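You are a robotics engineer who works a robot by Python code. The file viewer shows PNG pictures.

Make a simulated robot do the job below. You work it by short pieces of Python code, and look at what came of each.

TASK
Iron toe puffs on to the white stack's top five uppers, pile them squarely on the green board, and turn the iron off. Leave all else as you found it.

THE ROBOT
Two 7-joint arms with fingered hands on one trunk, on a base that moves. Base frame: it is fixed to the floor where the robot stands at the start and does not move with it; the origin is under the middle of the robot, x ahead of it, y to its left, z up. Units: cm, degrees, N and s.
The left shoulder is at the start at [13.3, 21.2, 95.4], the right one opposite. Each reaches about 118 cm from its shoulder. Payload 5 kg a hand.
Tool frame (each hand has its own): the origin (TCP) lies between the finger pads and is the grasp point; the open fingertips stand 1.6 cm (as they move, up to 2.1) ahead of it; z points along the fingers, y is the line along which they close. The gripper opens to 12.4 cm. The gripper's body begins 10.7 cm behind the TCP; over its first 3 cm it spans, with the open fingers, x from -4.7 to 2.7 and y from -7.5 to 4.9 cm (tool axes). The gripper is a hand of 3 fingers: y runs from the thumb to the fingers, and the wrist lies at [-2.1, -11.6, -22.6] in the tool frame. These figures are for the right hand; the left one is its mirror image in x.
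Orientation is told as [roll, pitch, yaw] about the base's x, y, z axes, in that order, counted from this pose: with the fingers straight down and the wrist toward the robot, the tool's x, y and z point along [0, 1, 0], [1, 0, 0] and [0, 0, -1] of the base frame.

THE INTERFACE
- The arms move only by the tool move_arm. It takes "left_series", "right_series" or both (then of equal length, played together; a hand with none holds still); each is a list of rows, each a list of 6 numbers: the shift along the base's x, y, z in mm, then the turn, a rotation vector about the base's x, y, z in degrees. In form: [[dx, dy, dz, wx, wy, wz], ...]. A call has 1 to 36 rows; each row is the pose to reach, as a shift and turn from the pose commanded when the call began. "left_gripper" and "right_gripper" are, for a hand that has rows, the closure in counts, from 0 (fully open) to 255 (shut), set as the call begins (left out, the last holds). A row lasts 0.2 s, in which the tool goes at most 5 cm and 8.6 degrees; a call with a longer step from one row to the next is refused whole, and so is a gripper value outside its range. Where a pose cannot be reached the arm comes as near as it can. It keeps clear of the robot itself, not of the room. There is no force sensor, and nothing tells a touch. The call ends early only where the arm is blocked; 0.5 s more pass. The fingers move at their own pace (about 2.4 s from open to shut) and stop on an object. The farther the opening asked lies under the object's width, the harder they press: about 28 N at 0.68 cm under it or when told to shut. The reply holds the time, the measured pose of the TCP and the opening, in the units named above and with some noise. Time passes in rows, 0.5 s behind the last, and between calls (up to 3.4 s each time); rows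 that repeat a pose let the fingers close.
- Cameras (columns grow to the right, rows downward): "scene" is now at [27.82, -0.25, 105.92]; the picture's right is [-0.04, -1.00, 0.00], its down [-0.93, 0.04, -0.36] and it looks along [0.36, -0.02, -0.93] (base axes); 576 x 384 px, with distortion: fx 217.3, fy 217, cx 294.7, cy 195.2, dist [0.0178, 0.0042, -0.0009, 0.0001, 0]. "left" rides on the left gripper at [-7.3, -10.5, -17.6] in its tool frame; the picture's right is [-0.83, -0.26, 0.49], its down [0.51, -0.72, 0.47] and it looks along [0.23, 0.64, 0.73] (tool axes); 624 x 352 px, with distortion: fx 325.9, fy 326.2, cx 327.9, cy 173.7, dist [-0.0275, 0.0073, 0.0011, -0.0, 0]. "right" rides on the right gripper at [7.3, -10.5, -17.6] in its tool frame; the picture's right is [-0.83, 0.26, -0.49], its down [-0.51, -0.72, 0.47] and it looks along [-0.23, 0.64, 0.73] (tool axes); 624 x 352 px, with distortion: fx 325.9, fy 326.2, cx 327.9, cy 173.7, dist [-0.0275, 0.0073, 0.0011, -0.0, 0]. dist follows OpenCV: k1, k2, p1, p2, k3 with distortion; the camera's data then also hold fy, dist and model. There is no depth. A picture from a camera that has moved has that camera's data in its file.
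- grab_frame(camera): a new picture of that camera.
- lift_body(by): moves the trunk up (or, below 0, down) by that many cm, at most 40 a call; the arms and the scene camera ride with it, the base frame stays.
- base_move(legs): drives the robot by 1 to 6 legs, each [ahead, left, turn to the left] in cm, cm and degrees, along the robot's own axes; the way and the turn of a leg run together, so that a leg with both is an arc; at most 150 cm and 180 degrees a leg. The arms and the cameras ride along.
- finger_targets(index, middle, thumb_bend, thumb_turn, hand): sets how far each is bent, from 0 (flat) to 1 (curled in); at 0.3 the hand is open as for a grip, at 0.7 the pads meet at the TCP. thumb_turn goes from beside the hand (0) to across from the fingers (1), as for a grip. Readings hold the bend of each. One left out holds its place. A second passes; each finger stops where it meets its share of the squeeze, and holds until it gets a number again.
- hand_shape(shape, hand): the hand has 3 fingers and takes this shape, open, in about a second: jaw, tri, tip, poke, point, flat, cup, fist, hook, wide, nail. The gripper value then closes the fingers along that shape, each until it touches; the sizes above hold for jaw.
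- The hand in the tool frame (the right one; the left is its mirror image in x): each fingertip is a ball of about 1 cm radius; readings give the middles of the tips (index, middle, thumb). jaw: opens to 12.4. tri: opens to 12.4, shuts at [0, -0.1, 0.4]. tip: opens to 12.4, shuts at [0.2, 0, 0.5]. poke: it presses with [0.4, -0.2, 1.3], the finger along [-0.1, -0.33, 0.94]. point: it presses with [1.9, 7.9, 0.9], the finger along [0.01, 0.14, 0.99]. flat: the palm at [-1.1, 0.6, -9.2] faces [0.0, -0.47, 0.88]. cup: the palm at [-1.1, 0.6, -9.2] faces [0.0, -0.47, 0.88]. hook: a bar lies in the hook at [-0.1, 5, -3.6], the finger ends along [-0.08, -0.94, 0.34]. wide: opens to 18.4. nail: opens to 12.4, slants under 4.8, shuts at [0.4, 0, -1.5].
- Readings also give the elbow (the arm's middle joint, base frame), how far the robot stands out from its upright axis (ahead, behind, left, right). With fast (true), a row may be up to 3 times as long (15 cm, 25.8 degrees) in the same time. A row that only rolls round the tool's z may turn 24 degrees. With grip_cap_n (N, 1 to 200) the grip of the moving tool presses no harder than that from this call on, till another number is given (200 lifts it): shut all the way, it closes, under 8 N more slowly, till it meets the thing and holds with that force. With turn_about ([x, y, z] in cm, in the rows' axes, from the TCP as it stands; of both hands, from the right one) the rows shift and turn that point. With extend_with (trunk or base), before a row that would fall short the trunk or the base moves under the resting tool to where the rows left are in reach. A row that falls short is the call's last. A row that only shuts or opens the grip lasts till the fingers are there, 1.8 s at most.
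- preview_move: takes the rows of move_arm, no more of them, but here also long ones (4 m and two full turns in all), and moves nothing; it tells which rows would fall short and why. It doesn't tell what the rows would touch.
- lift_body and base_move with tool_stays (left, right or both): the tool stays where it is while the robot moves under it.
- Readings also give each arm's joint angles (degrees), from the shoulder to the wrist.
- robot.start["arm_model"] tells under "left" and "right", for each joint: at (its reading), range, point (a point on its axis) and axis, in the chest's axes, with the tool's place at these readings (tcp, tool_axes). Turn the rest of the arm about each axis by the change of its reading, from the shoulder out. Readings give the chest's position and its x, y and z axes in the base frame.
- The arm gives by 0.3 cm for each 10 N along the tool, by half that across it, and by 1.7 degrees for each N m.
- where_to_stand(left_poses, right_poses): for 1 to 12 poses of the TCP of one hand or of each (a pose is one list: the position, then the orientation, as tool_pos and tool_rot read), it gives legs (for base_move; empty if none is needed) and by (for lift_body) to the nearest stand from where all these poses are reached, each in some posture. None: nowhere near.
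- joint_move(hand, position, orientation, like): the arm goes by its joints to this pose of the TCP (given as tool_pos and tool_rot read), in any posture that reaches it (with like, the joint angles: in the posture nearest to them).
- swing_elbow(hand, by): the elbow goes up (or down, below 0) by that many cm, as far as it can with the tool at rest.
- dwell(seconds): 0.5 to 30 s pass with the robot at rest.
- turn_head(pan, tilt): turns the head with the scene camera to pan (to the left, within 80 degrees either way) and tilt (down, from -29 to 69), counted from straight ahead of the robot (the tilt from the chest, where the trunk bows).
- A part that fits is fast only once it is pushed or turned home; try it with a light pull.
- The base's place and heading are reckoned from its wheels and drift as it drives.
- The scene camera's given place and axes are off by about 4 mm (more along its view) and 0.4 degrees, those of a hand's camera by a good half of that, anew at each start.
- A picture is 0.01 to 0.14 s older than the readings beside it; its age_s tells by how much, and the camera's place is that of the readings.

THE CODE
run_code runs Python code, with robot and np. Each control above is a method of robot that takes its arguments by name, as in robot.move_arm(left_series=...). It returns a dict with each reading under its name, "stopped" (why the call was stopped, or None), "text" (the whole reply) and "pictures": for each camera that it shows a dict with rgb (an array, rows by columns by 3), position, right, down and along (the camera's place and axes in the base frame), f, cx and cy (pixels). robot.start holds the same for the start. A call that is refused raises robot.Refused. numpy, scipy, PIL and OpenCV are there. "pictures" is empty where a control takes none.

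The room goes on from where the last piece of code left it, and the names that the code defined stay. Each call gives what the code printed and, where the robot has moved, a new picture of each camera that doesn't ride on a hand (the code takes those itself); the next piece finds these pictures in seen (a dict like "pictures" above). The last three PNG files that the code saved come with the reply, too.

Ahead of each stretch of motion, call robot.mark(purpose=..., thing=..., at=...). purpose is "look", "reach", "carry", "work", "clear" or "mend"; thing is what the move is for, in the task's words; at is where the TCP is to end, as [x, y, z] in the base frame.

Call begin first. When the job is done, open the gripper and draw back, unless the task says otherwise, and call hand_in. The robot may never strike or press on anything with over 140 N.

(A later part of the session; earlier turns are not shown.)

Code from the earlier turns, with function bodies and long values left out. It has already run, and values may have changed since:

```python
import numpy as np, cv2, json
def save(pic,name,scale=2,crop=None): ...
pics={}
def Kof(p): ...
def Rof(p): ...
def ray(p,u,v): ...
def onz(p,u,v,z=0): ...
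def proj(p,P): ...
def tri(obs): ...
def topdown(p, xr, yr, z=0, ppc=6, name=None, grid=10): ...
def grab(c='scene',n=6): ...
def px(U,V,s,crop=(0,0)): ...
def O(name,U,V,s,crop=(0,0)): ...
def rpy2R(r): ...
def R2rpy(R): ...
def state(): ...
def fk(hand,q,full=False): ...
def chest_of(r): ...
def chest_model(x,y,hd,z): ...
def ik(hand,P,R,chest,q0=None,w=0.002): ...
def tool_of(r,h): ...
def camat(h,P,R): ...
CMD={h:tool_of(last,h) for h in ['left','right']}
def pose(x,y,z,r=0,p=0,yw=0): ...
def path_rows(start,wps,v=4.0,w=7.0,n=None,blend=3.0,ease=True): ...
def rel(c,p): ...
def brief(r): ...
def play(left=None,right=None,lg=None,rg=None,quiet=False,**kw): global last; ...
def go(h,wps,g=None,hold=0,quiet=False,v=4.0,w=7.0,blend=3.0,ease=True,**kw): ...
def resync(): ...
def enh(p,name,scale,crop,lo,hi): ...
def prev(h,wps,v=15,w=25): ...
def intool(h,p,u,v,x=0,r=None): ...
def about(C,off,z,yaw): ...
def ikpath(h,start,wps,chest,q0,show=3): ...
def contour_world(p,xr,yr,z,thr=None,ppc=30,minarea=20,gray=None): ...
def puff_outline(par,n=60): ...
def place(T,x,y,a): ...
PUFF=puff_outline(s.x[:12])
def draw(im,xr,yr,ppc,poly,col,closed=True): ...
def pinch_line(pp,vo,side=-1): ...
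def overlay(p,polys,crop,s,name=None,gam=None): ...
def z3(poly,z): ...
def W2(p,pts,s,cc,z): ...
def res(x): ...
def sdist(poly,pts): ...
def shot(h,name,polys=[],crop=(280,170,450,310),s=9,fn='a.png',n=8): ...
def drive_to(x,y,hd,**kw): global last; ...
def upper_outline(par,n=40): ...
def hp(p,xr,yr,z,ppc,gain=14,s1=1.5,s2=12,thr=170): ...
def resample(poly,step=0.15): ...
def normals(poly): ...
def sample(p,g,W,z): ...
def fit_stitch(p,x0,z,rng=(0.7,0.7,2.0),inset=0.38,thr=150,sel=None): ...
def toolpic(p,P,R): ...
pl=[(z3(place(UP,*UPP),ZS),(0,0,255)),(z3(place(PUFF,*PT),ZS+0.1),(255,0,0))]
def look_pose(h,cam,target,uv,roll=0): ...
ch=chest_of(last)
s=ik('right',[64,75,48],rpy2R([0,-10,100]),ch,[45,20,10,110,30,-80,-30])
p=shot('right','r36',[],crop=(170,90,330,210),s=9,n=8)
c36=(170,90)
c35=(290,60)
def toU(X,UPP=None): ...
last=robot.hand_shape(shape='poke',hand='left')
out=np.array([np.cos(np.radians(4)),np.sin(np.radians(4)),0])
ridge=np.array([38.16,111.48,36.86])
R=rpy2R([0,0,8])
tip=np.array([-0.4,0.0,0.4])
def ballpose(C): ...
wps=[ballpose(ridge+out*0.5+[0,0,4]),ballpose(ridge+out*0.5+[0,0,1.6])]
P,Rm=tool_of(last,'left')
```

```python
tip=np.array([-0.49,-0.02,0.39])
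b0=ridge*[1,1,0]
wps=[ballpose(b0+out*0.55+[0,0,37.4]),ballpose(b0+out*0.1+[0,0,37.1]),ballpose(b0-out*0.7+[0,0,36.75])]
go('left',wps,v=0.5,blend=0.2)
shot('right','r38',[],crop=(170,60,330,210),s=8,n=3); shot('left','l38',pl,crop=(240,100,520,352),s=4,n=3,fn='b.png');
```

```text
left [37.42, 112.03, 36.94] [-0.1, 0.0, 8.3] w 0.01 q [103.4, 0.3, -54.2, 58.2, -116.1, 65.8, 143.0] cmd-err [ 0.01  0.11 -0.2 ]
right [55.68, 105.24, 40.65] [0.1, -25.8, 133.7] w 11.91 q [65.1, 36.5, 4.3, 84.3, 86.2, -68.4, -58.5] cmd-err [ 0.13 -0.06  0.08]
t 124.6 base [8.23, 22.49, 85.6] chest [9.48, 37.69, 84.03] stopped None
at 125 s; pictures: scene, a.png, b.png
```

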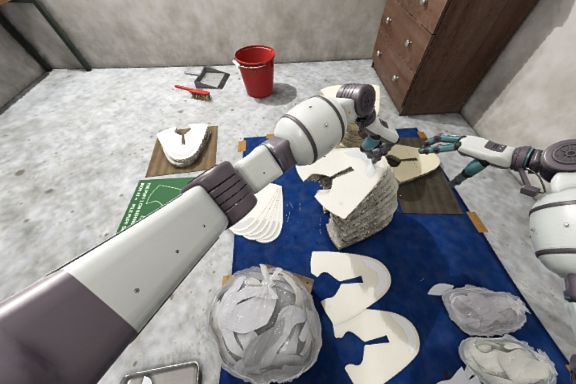

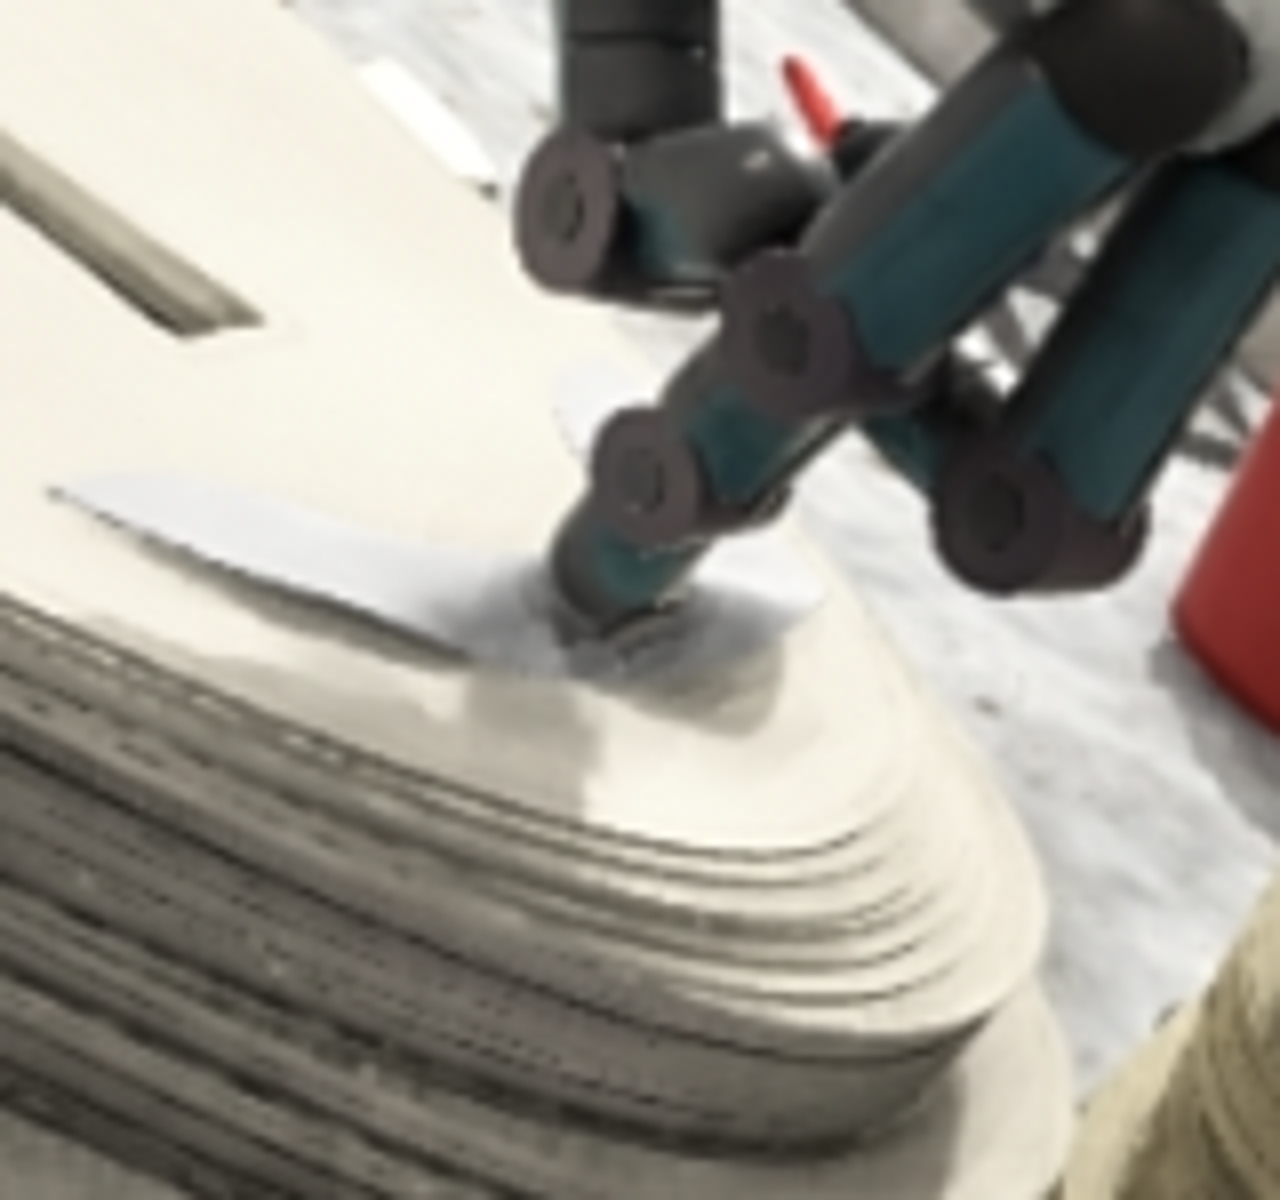

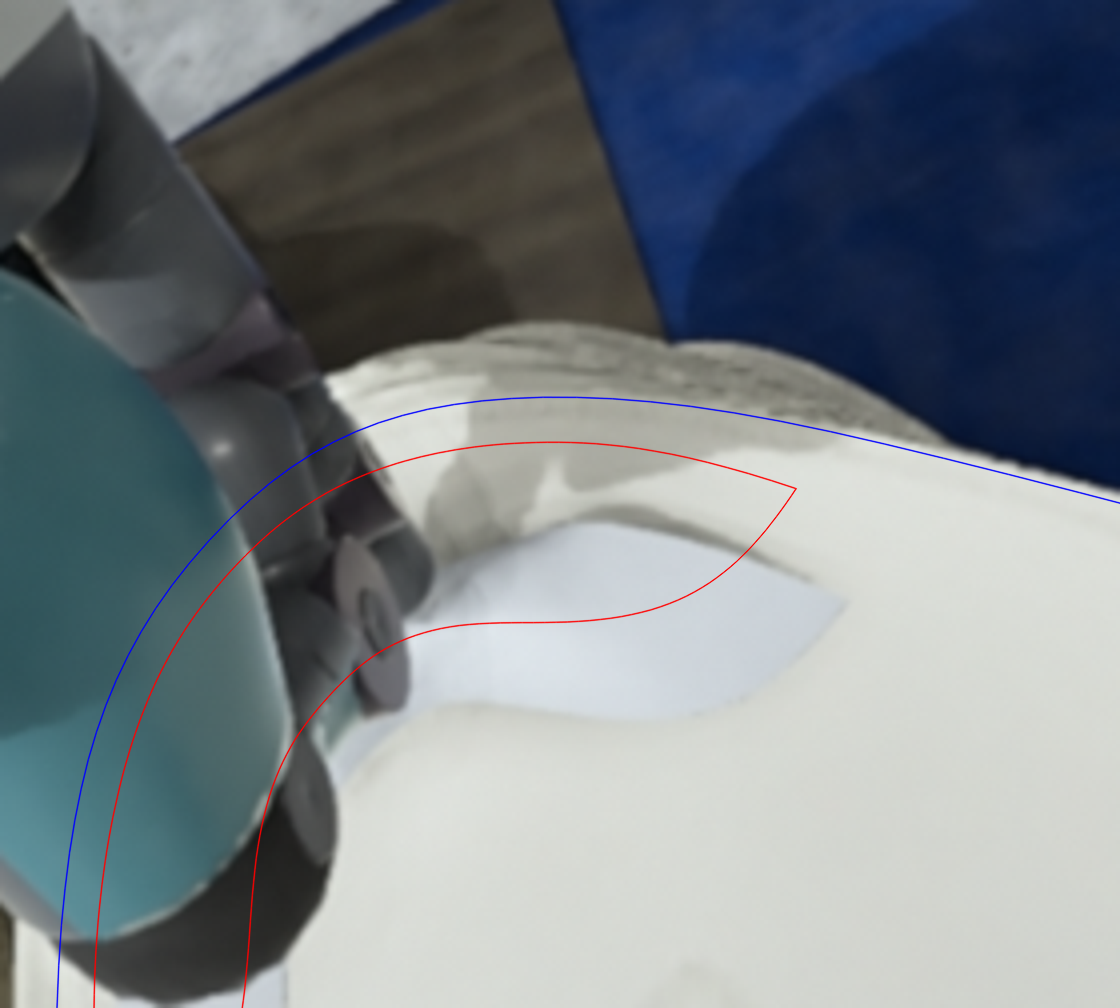

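```python
wps=[ballpose(b0-out*0.7+[0,0,36.35]),ballpose(b0+out*0.75+[0,0,36.35])]
go('left',wps,v=0.5,blend=0.15)
shot('right','r39',[],crop=(170,60,330,210),s=8,n=3); shot('left','l39',pl,crop=(240,100,520,352),s=4,n=3,fn='b.png');
```

```text
left [38.81, 112.0, 36.56] [-0.1, 0.1, 8.3] w 0.01 q [103.9, -1.6, -54.5, 55.5, -116.3, 65.0, 142.4] cmd-err [-0.05 -0.02 -0.18]
right [55.69, 105.24, 40.65] [0.1, -25.8, 133.7] w 11.91 q [65.1, 36.6, 4.3, 84.4, 86.2, -68.4, -58.5] cmd-err [ 0.14 -0.06  0.08]
t 126.1 base [8.23, 22.49, 85.6] chest [9.48, 37.7, 84.03] stopped None
at 126 s; pictures: scene, a.png, b.png
```

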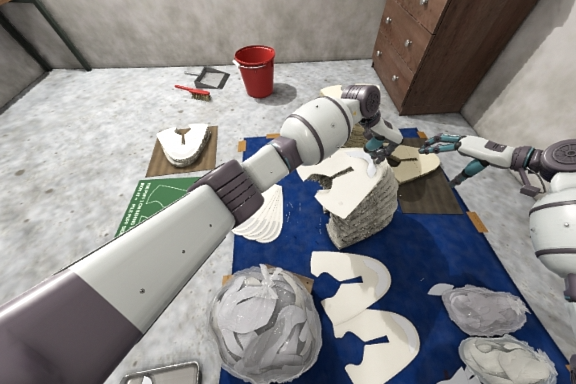

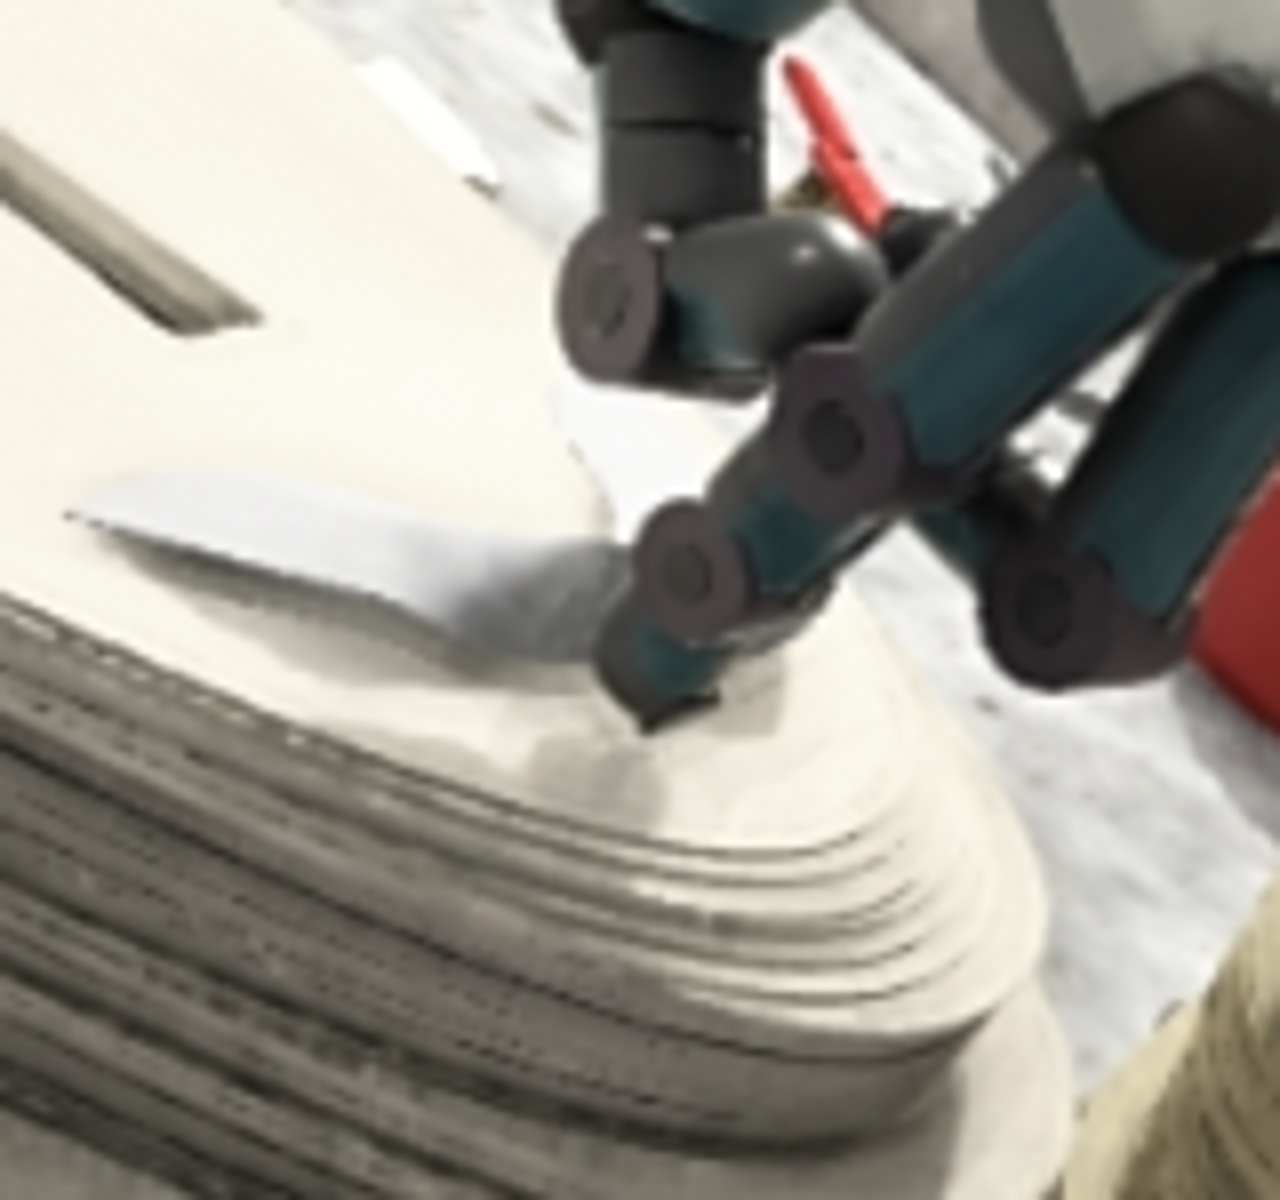

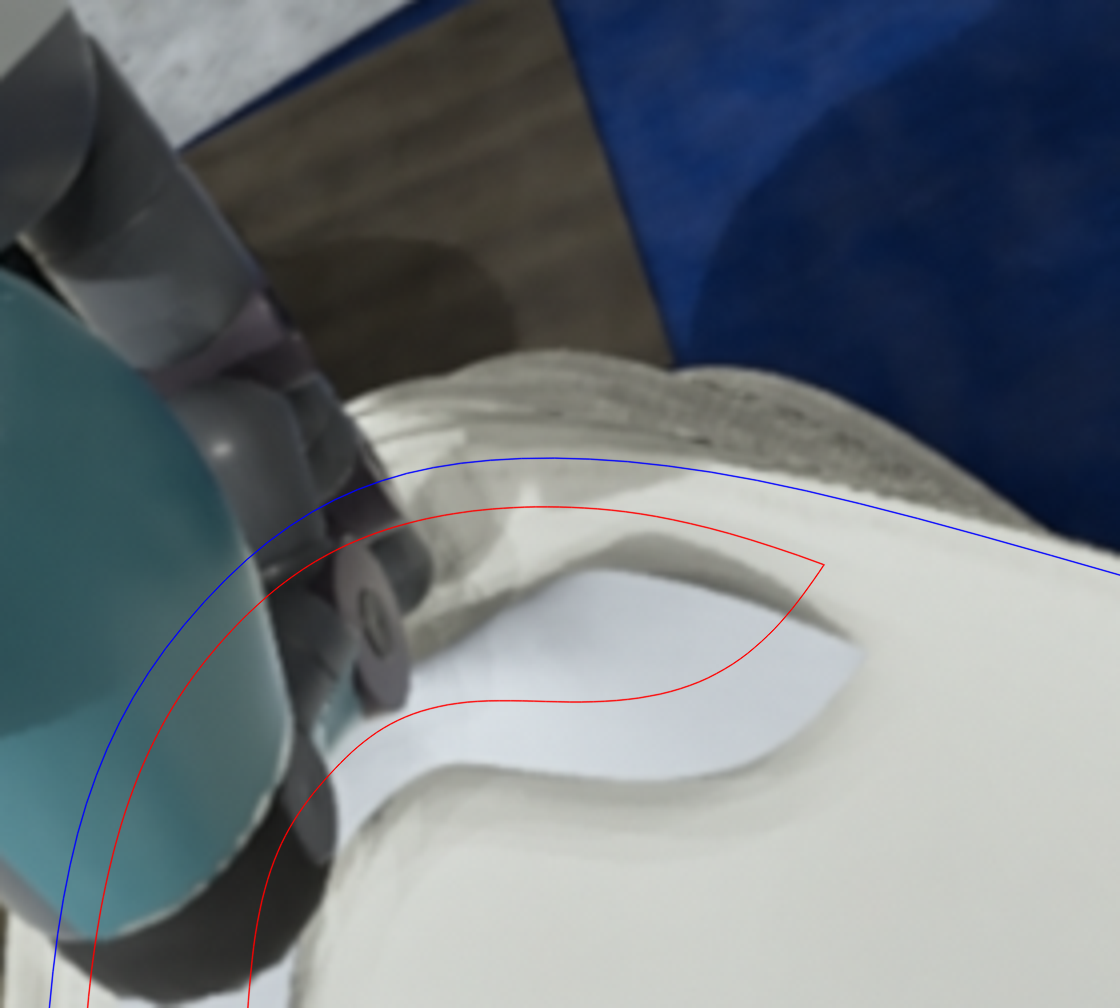

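```python
R=rpy2R([0,-25,8])
wps=[(CMD['left'][0]+[0.3,0,2.5],CMD['left'][1]),ballpose(b0-out*1.3+[0,0,39.5])]
print(prev('left',wps,v=3,w=8))
go('left',wps,v=2,blend=0.7)
shot('right','r40',[],crop=(170,60,330,210),s=8,n=4); shot('left','l40',pl,crop=(240,100,520,352),s=4,n=3,fn='b.png');
pics['s40']=grab('scene'); overlay(pics['s40'],[],(330,125,410,205),14,'c.png');
```

```text
4 rows: every row is in reach
left [36.61, 111.87, 39.66] [0.1, -24.9, 7.8] w 0.01 q [93.1, 5.4, -42.7, 67.2, -102.2, 54.9, 127.4] cmd-err [-0.04  0.02 -0.2 ]
right [55.69, 105.24, 40.64] [0.2, -25.8, 133.7] w 11.91 q [65.1, 36.5, 4.3, 84.4, 86.2, -68.4, -58.5] cmd-err [ 0.14 -0.06  0.07]
t 127.9 base [8.23, 22.49, 85.6] chest [9.49, 37.7, 84.03] stopped None
code42:12: RuntimeWarning: invalid value encountered in cast
  else: cv2.polylines(im,[np.round(uv*8).astype(np.int32)],True,col,1,cv2.LINE_AA,3)
at 128 s; pictures: scene, a.png, b.png, c.png
```

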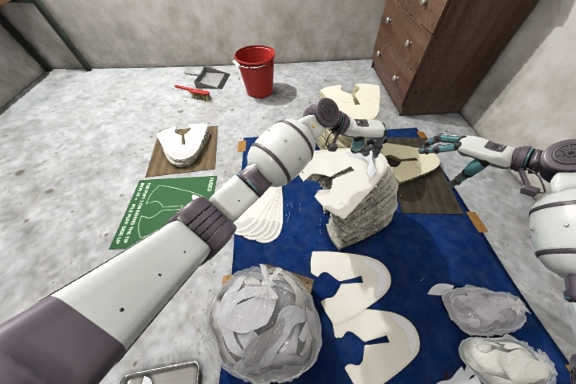

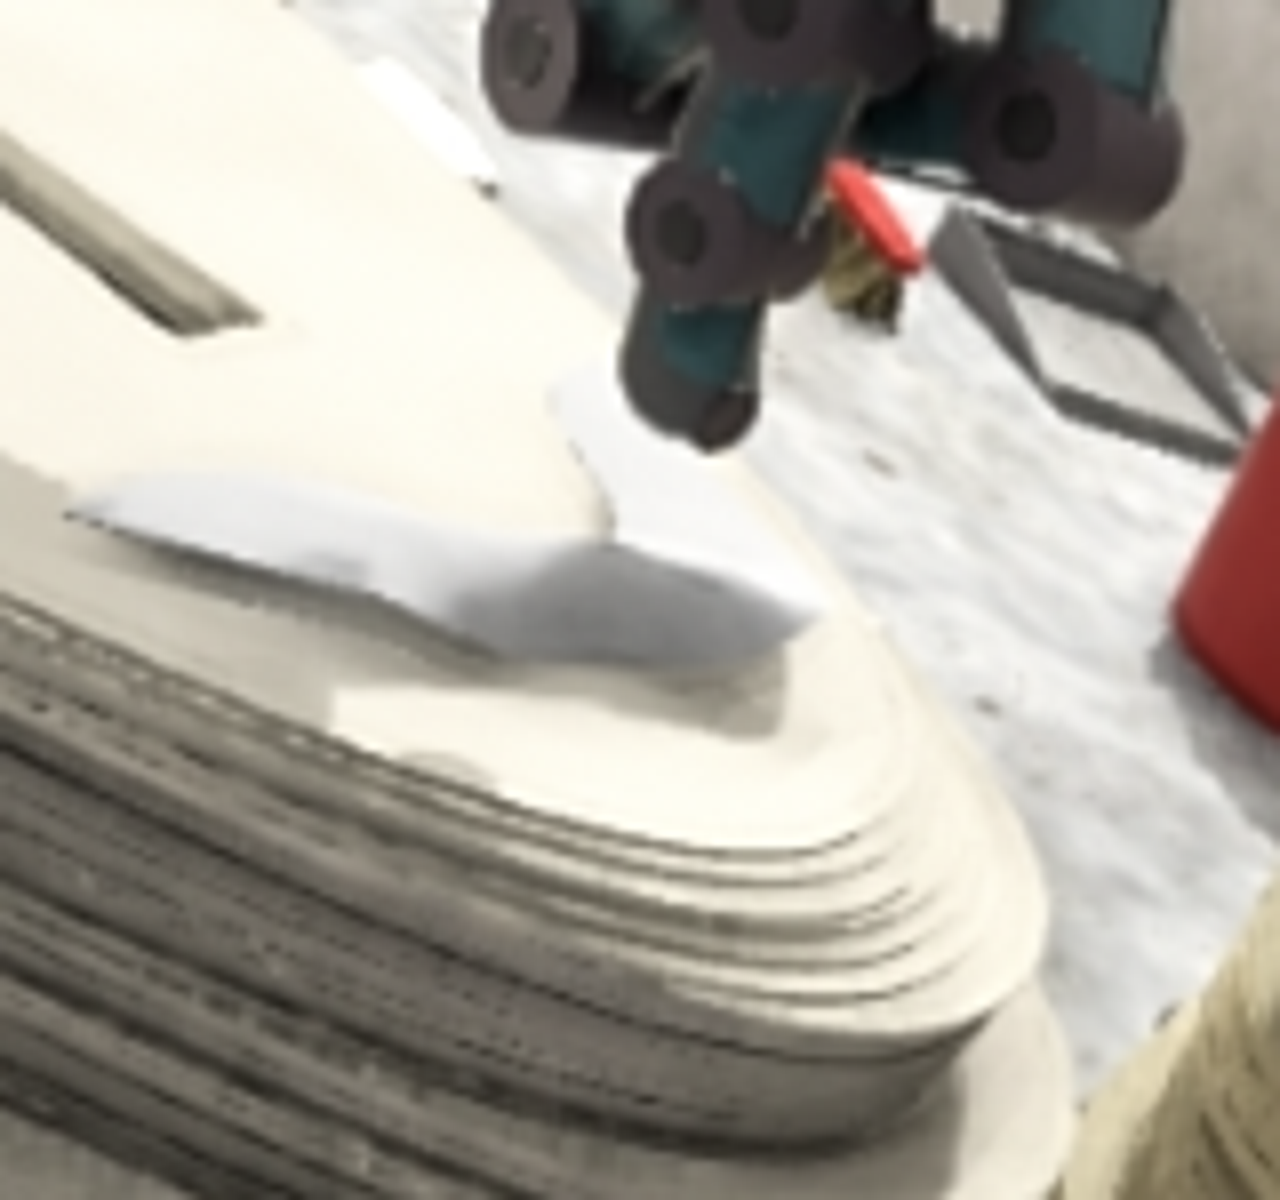

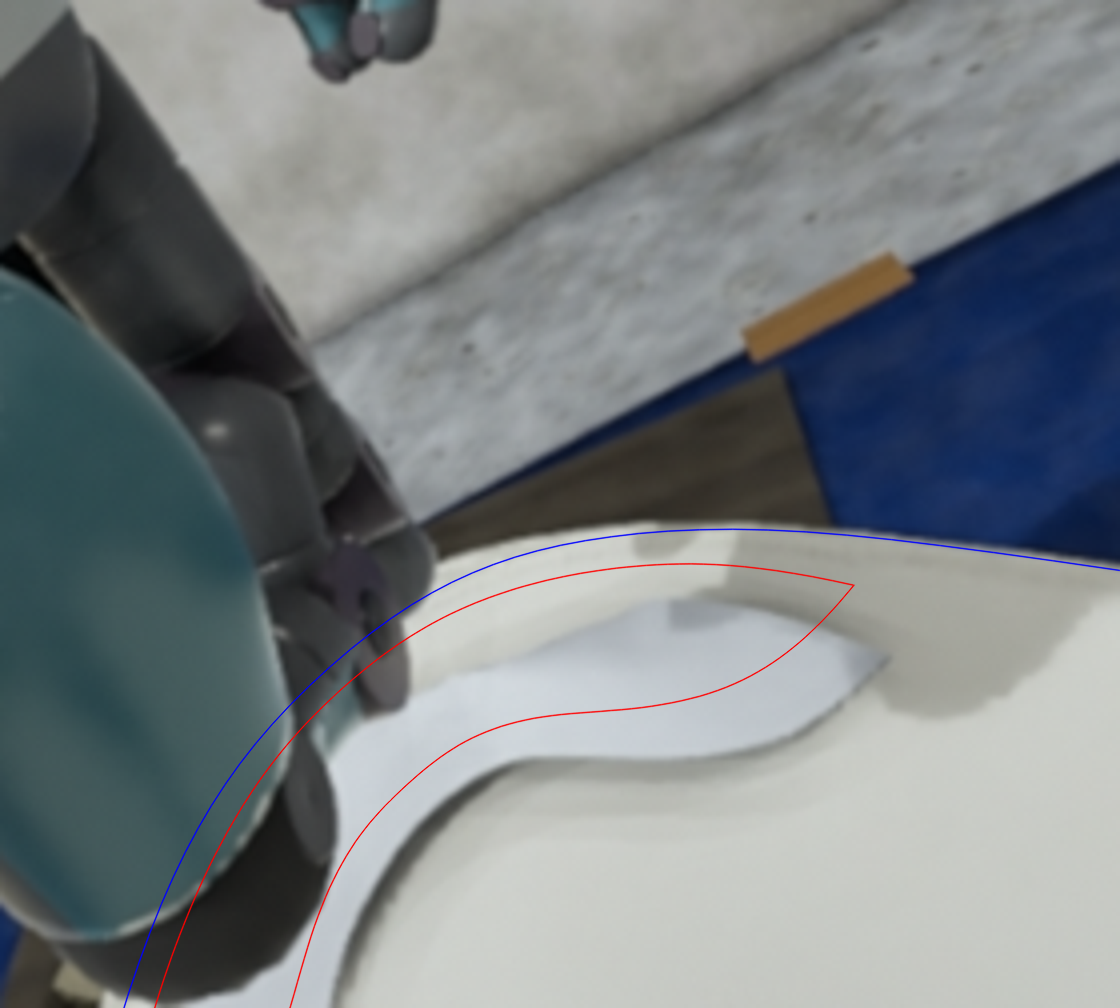

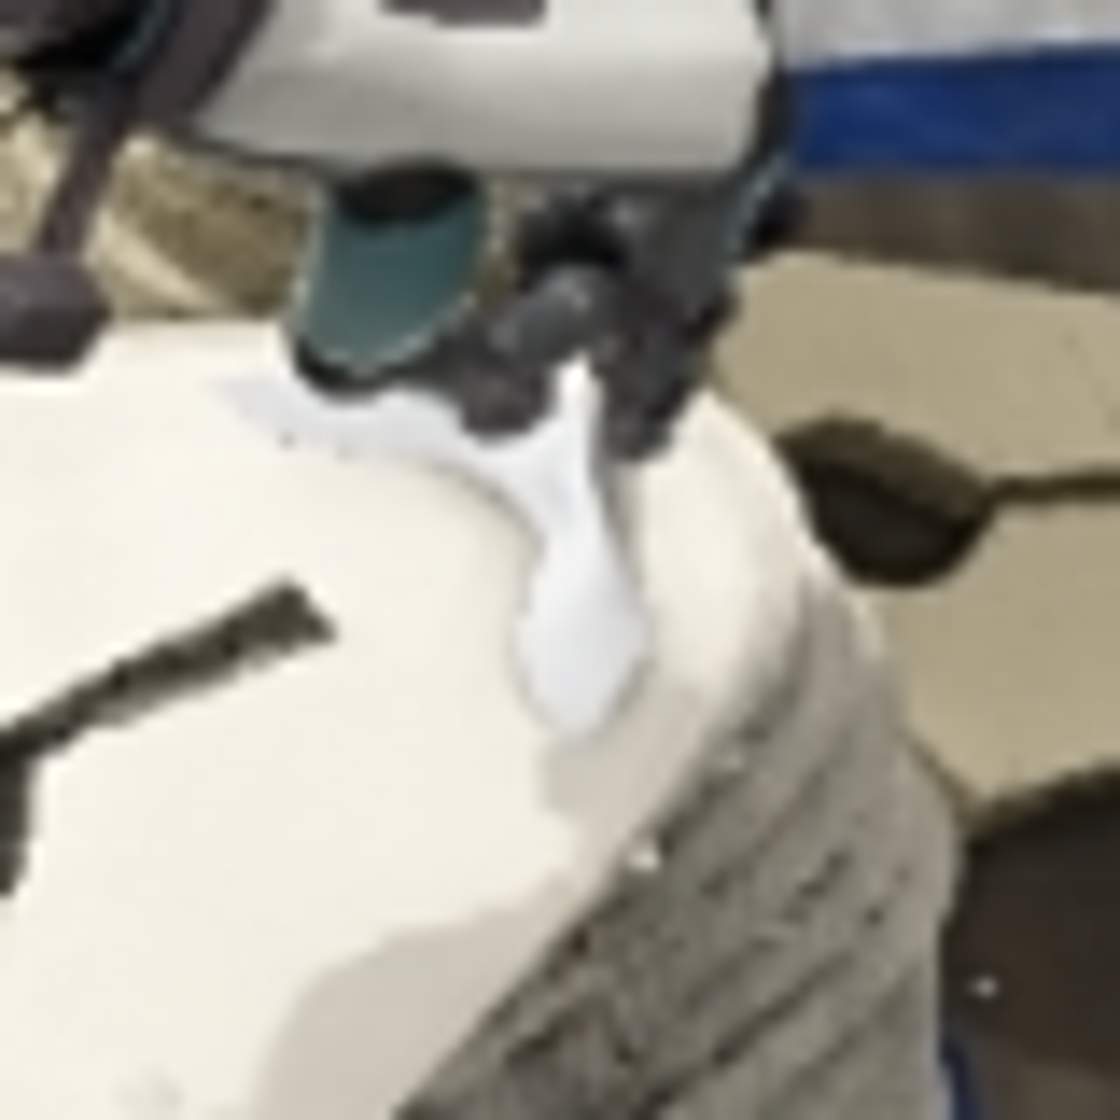

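```python
cR=(170,60); cL=(240,100)
def closest_on_sil(pa,a,pb,line):
    best=None
    for t in np.linspace(0,1,60):
        for i in range(len(line)-1):
            b=np.array(line[i])*(1-t)+np.array(line[i+1])*t
            X,e=tri([(pa,)+a,(pb,)+tuple(b)]); s=np.abs(e).sum()
            if best is None or s<best[0]: best=(s,X,b)
    return best
sil=[px(U,V,4,cL) for U,V in [(410,695),(470,670),(520,660),(570,635),(640,602)]]
b=closest_on_sil(pics['r40'],px(600,541,8,cR),pics['l40'],sil); print('ridge',b[1],toU(b[1]),b[0])
X,e=tri([O('r40',68,515,8,cR),O('l40',890,657,4,cL)]); print('short tip',X,toU(X),e)
for U,V in [(500,657),(600,660),(690,665),(770,648)]:
    print(U,V,toU(onz(pics['r40'],*px(U,V,8,cR),35.0)))
print('long tip',toU(onz(pics['r40'],*px(590,362,8,cR),35.0)),'before',toU(onz(pics['r37'],*px(640,407,8,cR),35.0)), 'l35',toU(onz(pics['l35'],*px(468,1280,6,c35),35.0)))
```

```text
ridge [ 36.68 111.75  36.64] [-5.04 -1.87 36.64] 0.0
short tip [ 35.47 104.99  34.92] [-9.44 -7.13 34.92] [array([-0.8, -0. ]), array([-1.2, -0.2])]
500 657 [-4.98 -3.35 35.  ]
600 660 [-4.26 -1.58 35.  ]
690 665 [-3.52  0.08 35.  ]
770 648 [-3.14  2.33 35.  ]
long tip [-9.7   7.56 35.  ] before [-8.45  7.31 35.  ] l35 [-8.31  7.27 35.  ]
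at 128 s; pictures: none, as the robot has not moved
```

```python
b1=np.array([36.68,111.75,0]); ax=np.array([np.cos(np.radians(29.8)),np.sin(np.radians(29.8)),0])
wps=[ballpose(b1+out*0.15+[0,0,37.8]),ballpose(b1-out*0.3+[0,0,36.9]),ballpose(b1-out*0.4+[0,0,35.95])]
go('left',wps,v=0.7,blend=0.2,hold=2)
shot('right','r41',[],crop=(170,60,330,210),s=8,n=3); shot('left','l41',pl[1:],crop=(240,100,520,352),s=4,n=3,fn='b.png');
```

```text
left [36.07, 112.27, 36.14] [0.1, -24.9, 7.8] w 0.01 q [91.9, 4.9, -42.3, 63.6, -100.5, 53.9, 122.6] cmd-err [ 0.    0.08 -0.17]
right [55.69, 105.24, 40.65] [0.1, -25.8, 133.7] w 11.91 q [65.1, 36.6, 4.3, 84.4, 86.2, -68.4, -58.5] cmd-err [ 0.14 -0.06  0.08]
t 129.7 base [8.23, 22.49, 85.6] chest [9.48, 37.69, 84.03] stopped None
at 130 s; pictures: scene, a.png, b.png
```

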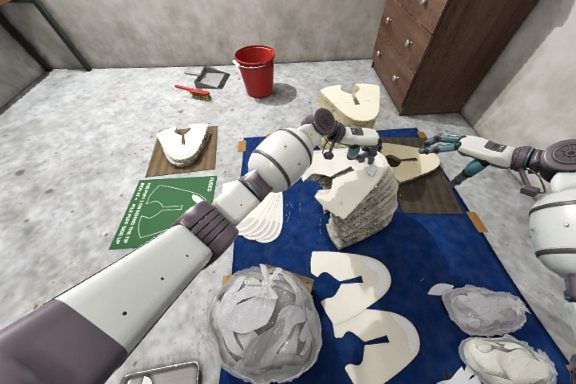

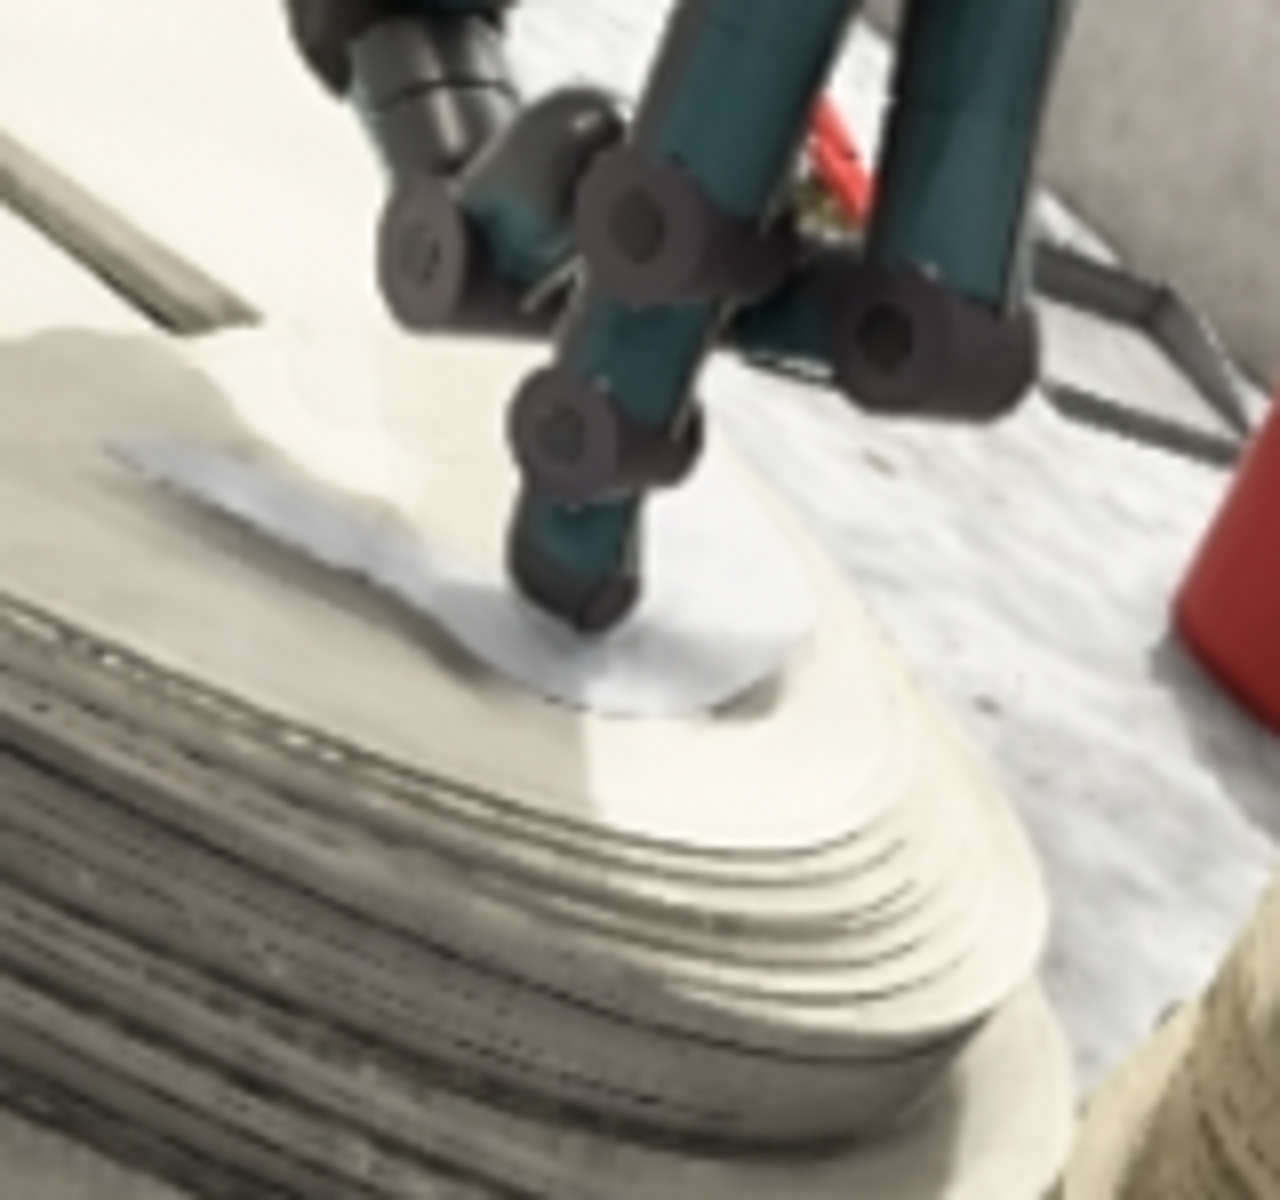

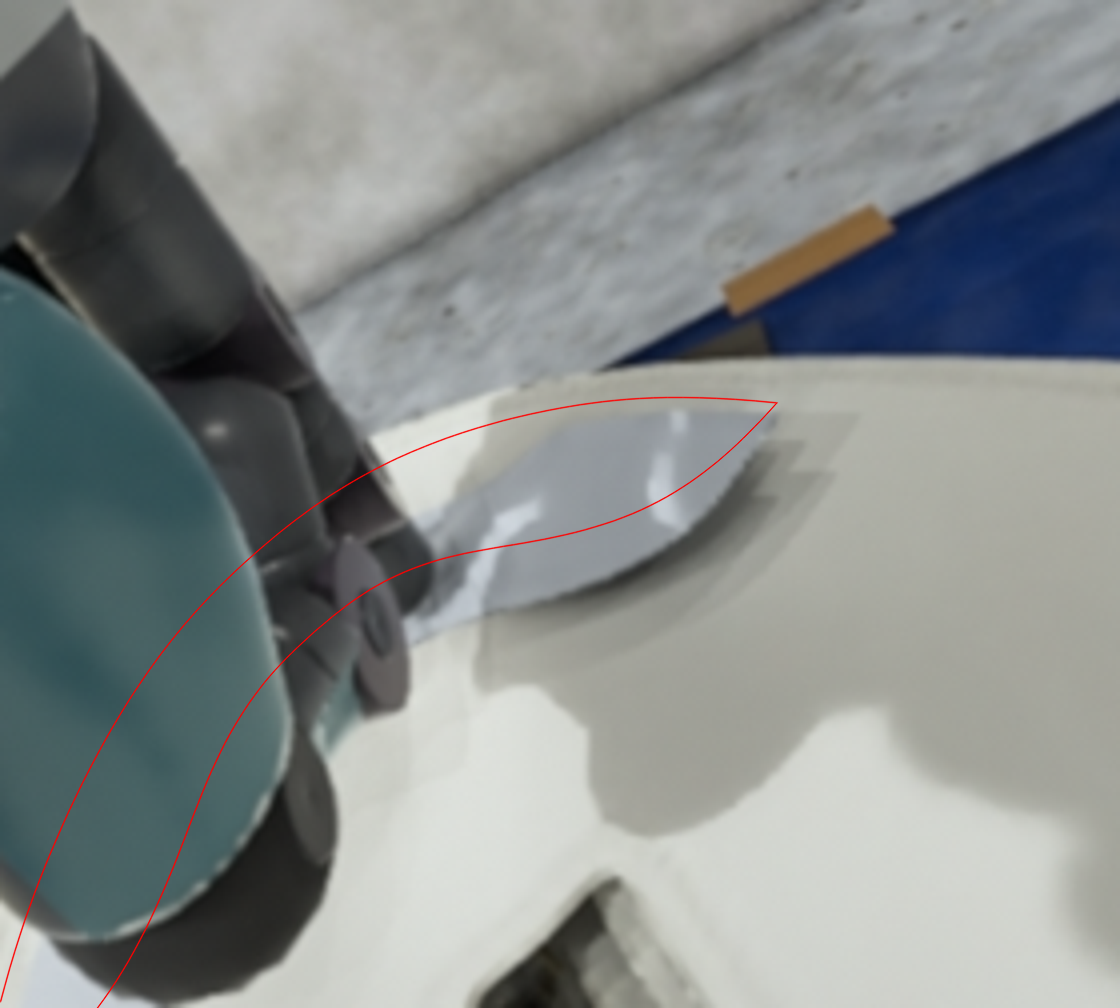

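```python
E=np.array([toU(onz(pics['r41'],*px(U,V,8,cR),35.0)) for U,V in [(500,677),(560,700),(620,714),(700,712)]]); print(E, sdist(PUFF+[-1,0],E[:,:2]))
X,e=tri([O('r41',102,444,8,cR),O('l41',782,412,4,cL)]); print('short tip',toU(X),e)
P0=CMD['left'][0].copy()
go('left',[(P0+[0,0,0.12],R),(P0+[0,0,0.12]+ax*0.8,R)],v=0.3,blend=0.05)
shot('right','r42',pl[1:],crop=(170,60,330,210),s=8,n=3); shot('left','l42',pl[1:],crop=(240,100,520,352),s=4,n=3,fn='b.png');
```

```text
[[-4.69 -3.81 35.  ]
 [-3.97 -3.3  35.  ]
 [-3.35 -2.56 35.  ]
 [-2.77 -1.   35.  ]] [-1.44 -1.63 -1.59 -1.67]
short tip [-9.43 -7.19 36.02] [array([-1. ,  0.1]), array([-1.7, -0.3])]
left [36.82, 112.76, 36.4] [0.1, -24.9, 7.8] w 0.01 q [92.6, 4.0, -42.4, 62.0, -100.4, 53.8, 122.1] cmd-err [ 0.06  0.18 -0.03]
right [55.69, 105.24, 40.65] [0.1, -25.8, 133.7] w 11.91 q [65.1, 36.6, 4.3, 84.4, 86.2, -68.4, -58.5] cmd-err [ 0.14 -0.06  0.08]
t 131.2 base [8.23, 22.49, 85.6] chest [9.48, 37.69, 84.03] stopped None
at 131 s; pictures: scene, a.png, b.png
```

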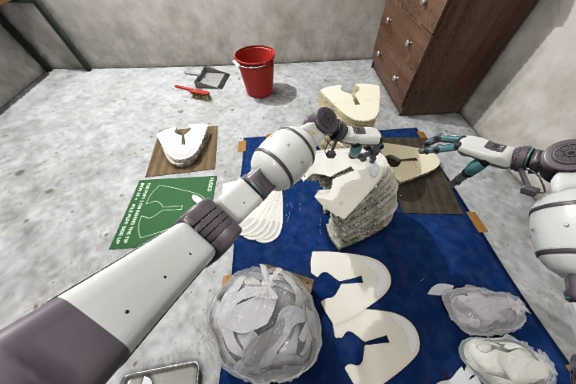

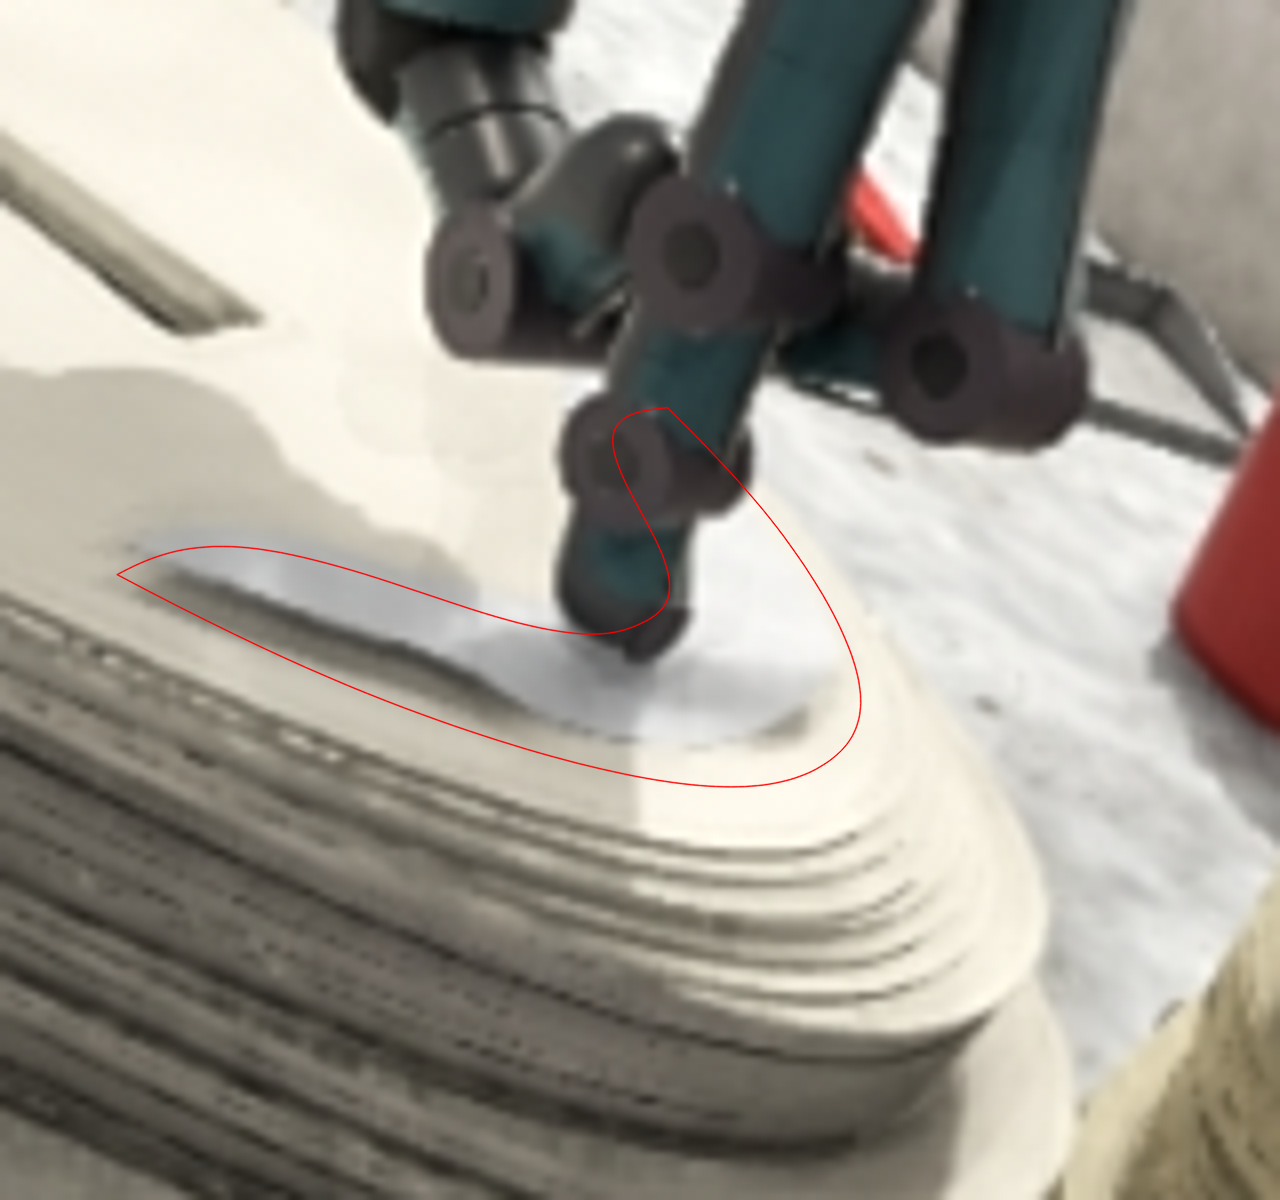

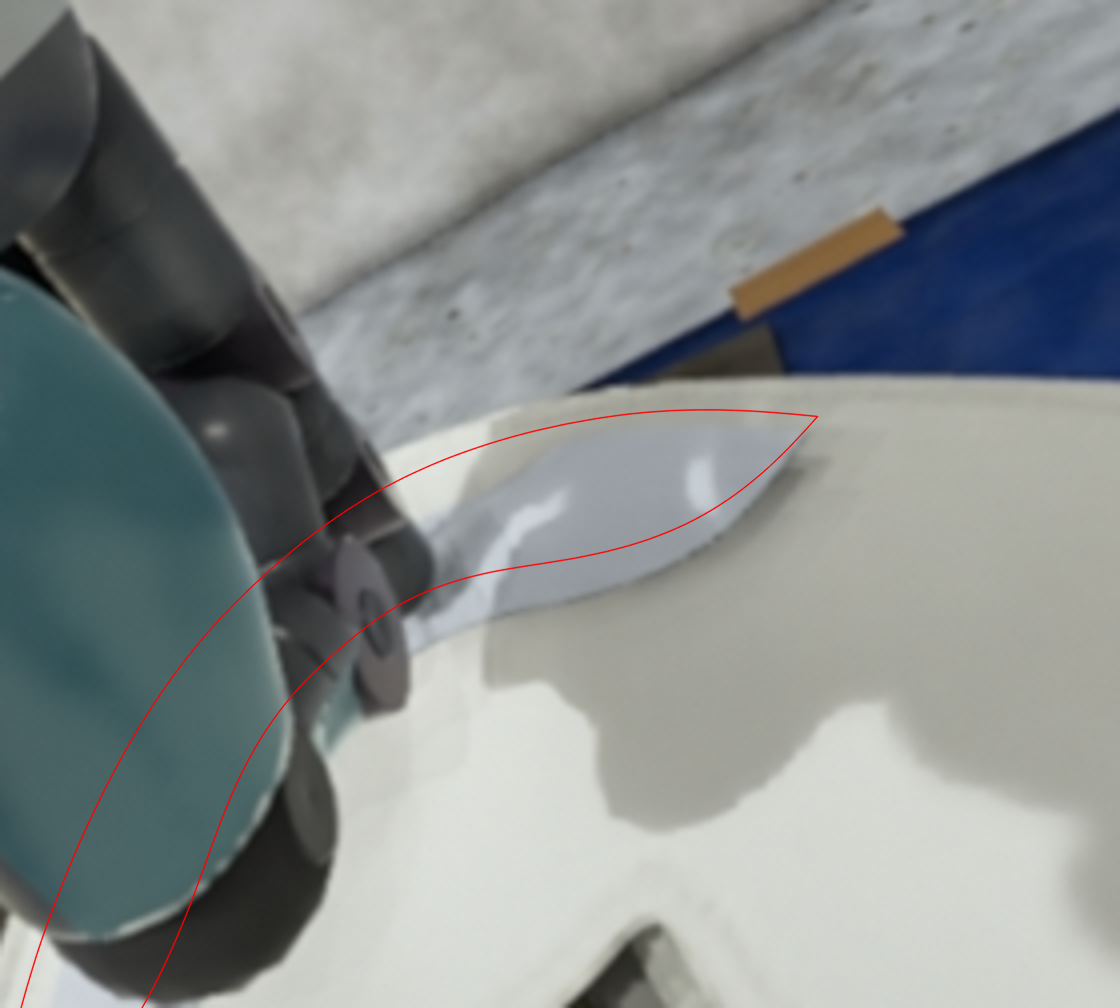

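```python
rt=np.array([ax[1],-ax[0],0]); P0=CMD['left'][0].copy()
go('left',[(P0+ax*0.7+rt*0.4+[0,0,-0.08],R),(P0+ax*0.7+rt*0.4+[0,0,-0.3],R)],v=0.3,blend=0.05,hold=1,quiet=True)
shot('right','r43',pl[1:],crop=(170,60,330,210),s=8,n=3,fn='c.png')
robot.mark(purpose="clear",thing="toe puff",at=[27,116,45])
go('left',[(CMD['left'][0]+[0,0,4],R),pose(27,116,45,0,0,18)],v=3,blend=1.5)
shot('right','r44',pl[1:],crop=(170,60,330,210),s=8,n=4); shot('left','l44',pl,crop=(290,60,530,300),s=6,n=6,fn='b.png');
```

```text
left [26.97, 116.06, 44.83] [-0.4, 0.0, 18.1] w 0.01 q [105.4, 10.5, -50.5, 68.9, -116.2, 70.6, 153.4] cmd-err [-0.03  0.06 -0.17]
right [55.69, 105.24, 40.64] [0.1, -25.8, 133.7] w 11.91 q [65.1, 36.6, 4.3, 84.4, 86.2, -68.4, -58.5] cmd-err [ 0.14 -0.06  0.07]
t 134.4 base [8.23, 22.49, 85.6] chest [9.48, 37.7, 84.03] stopped None
at 134 s; pictures: scene, c.png, a.png, b.png
```

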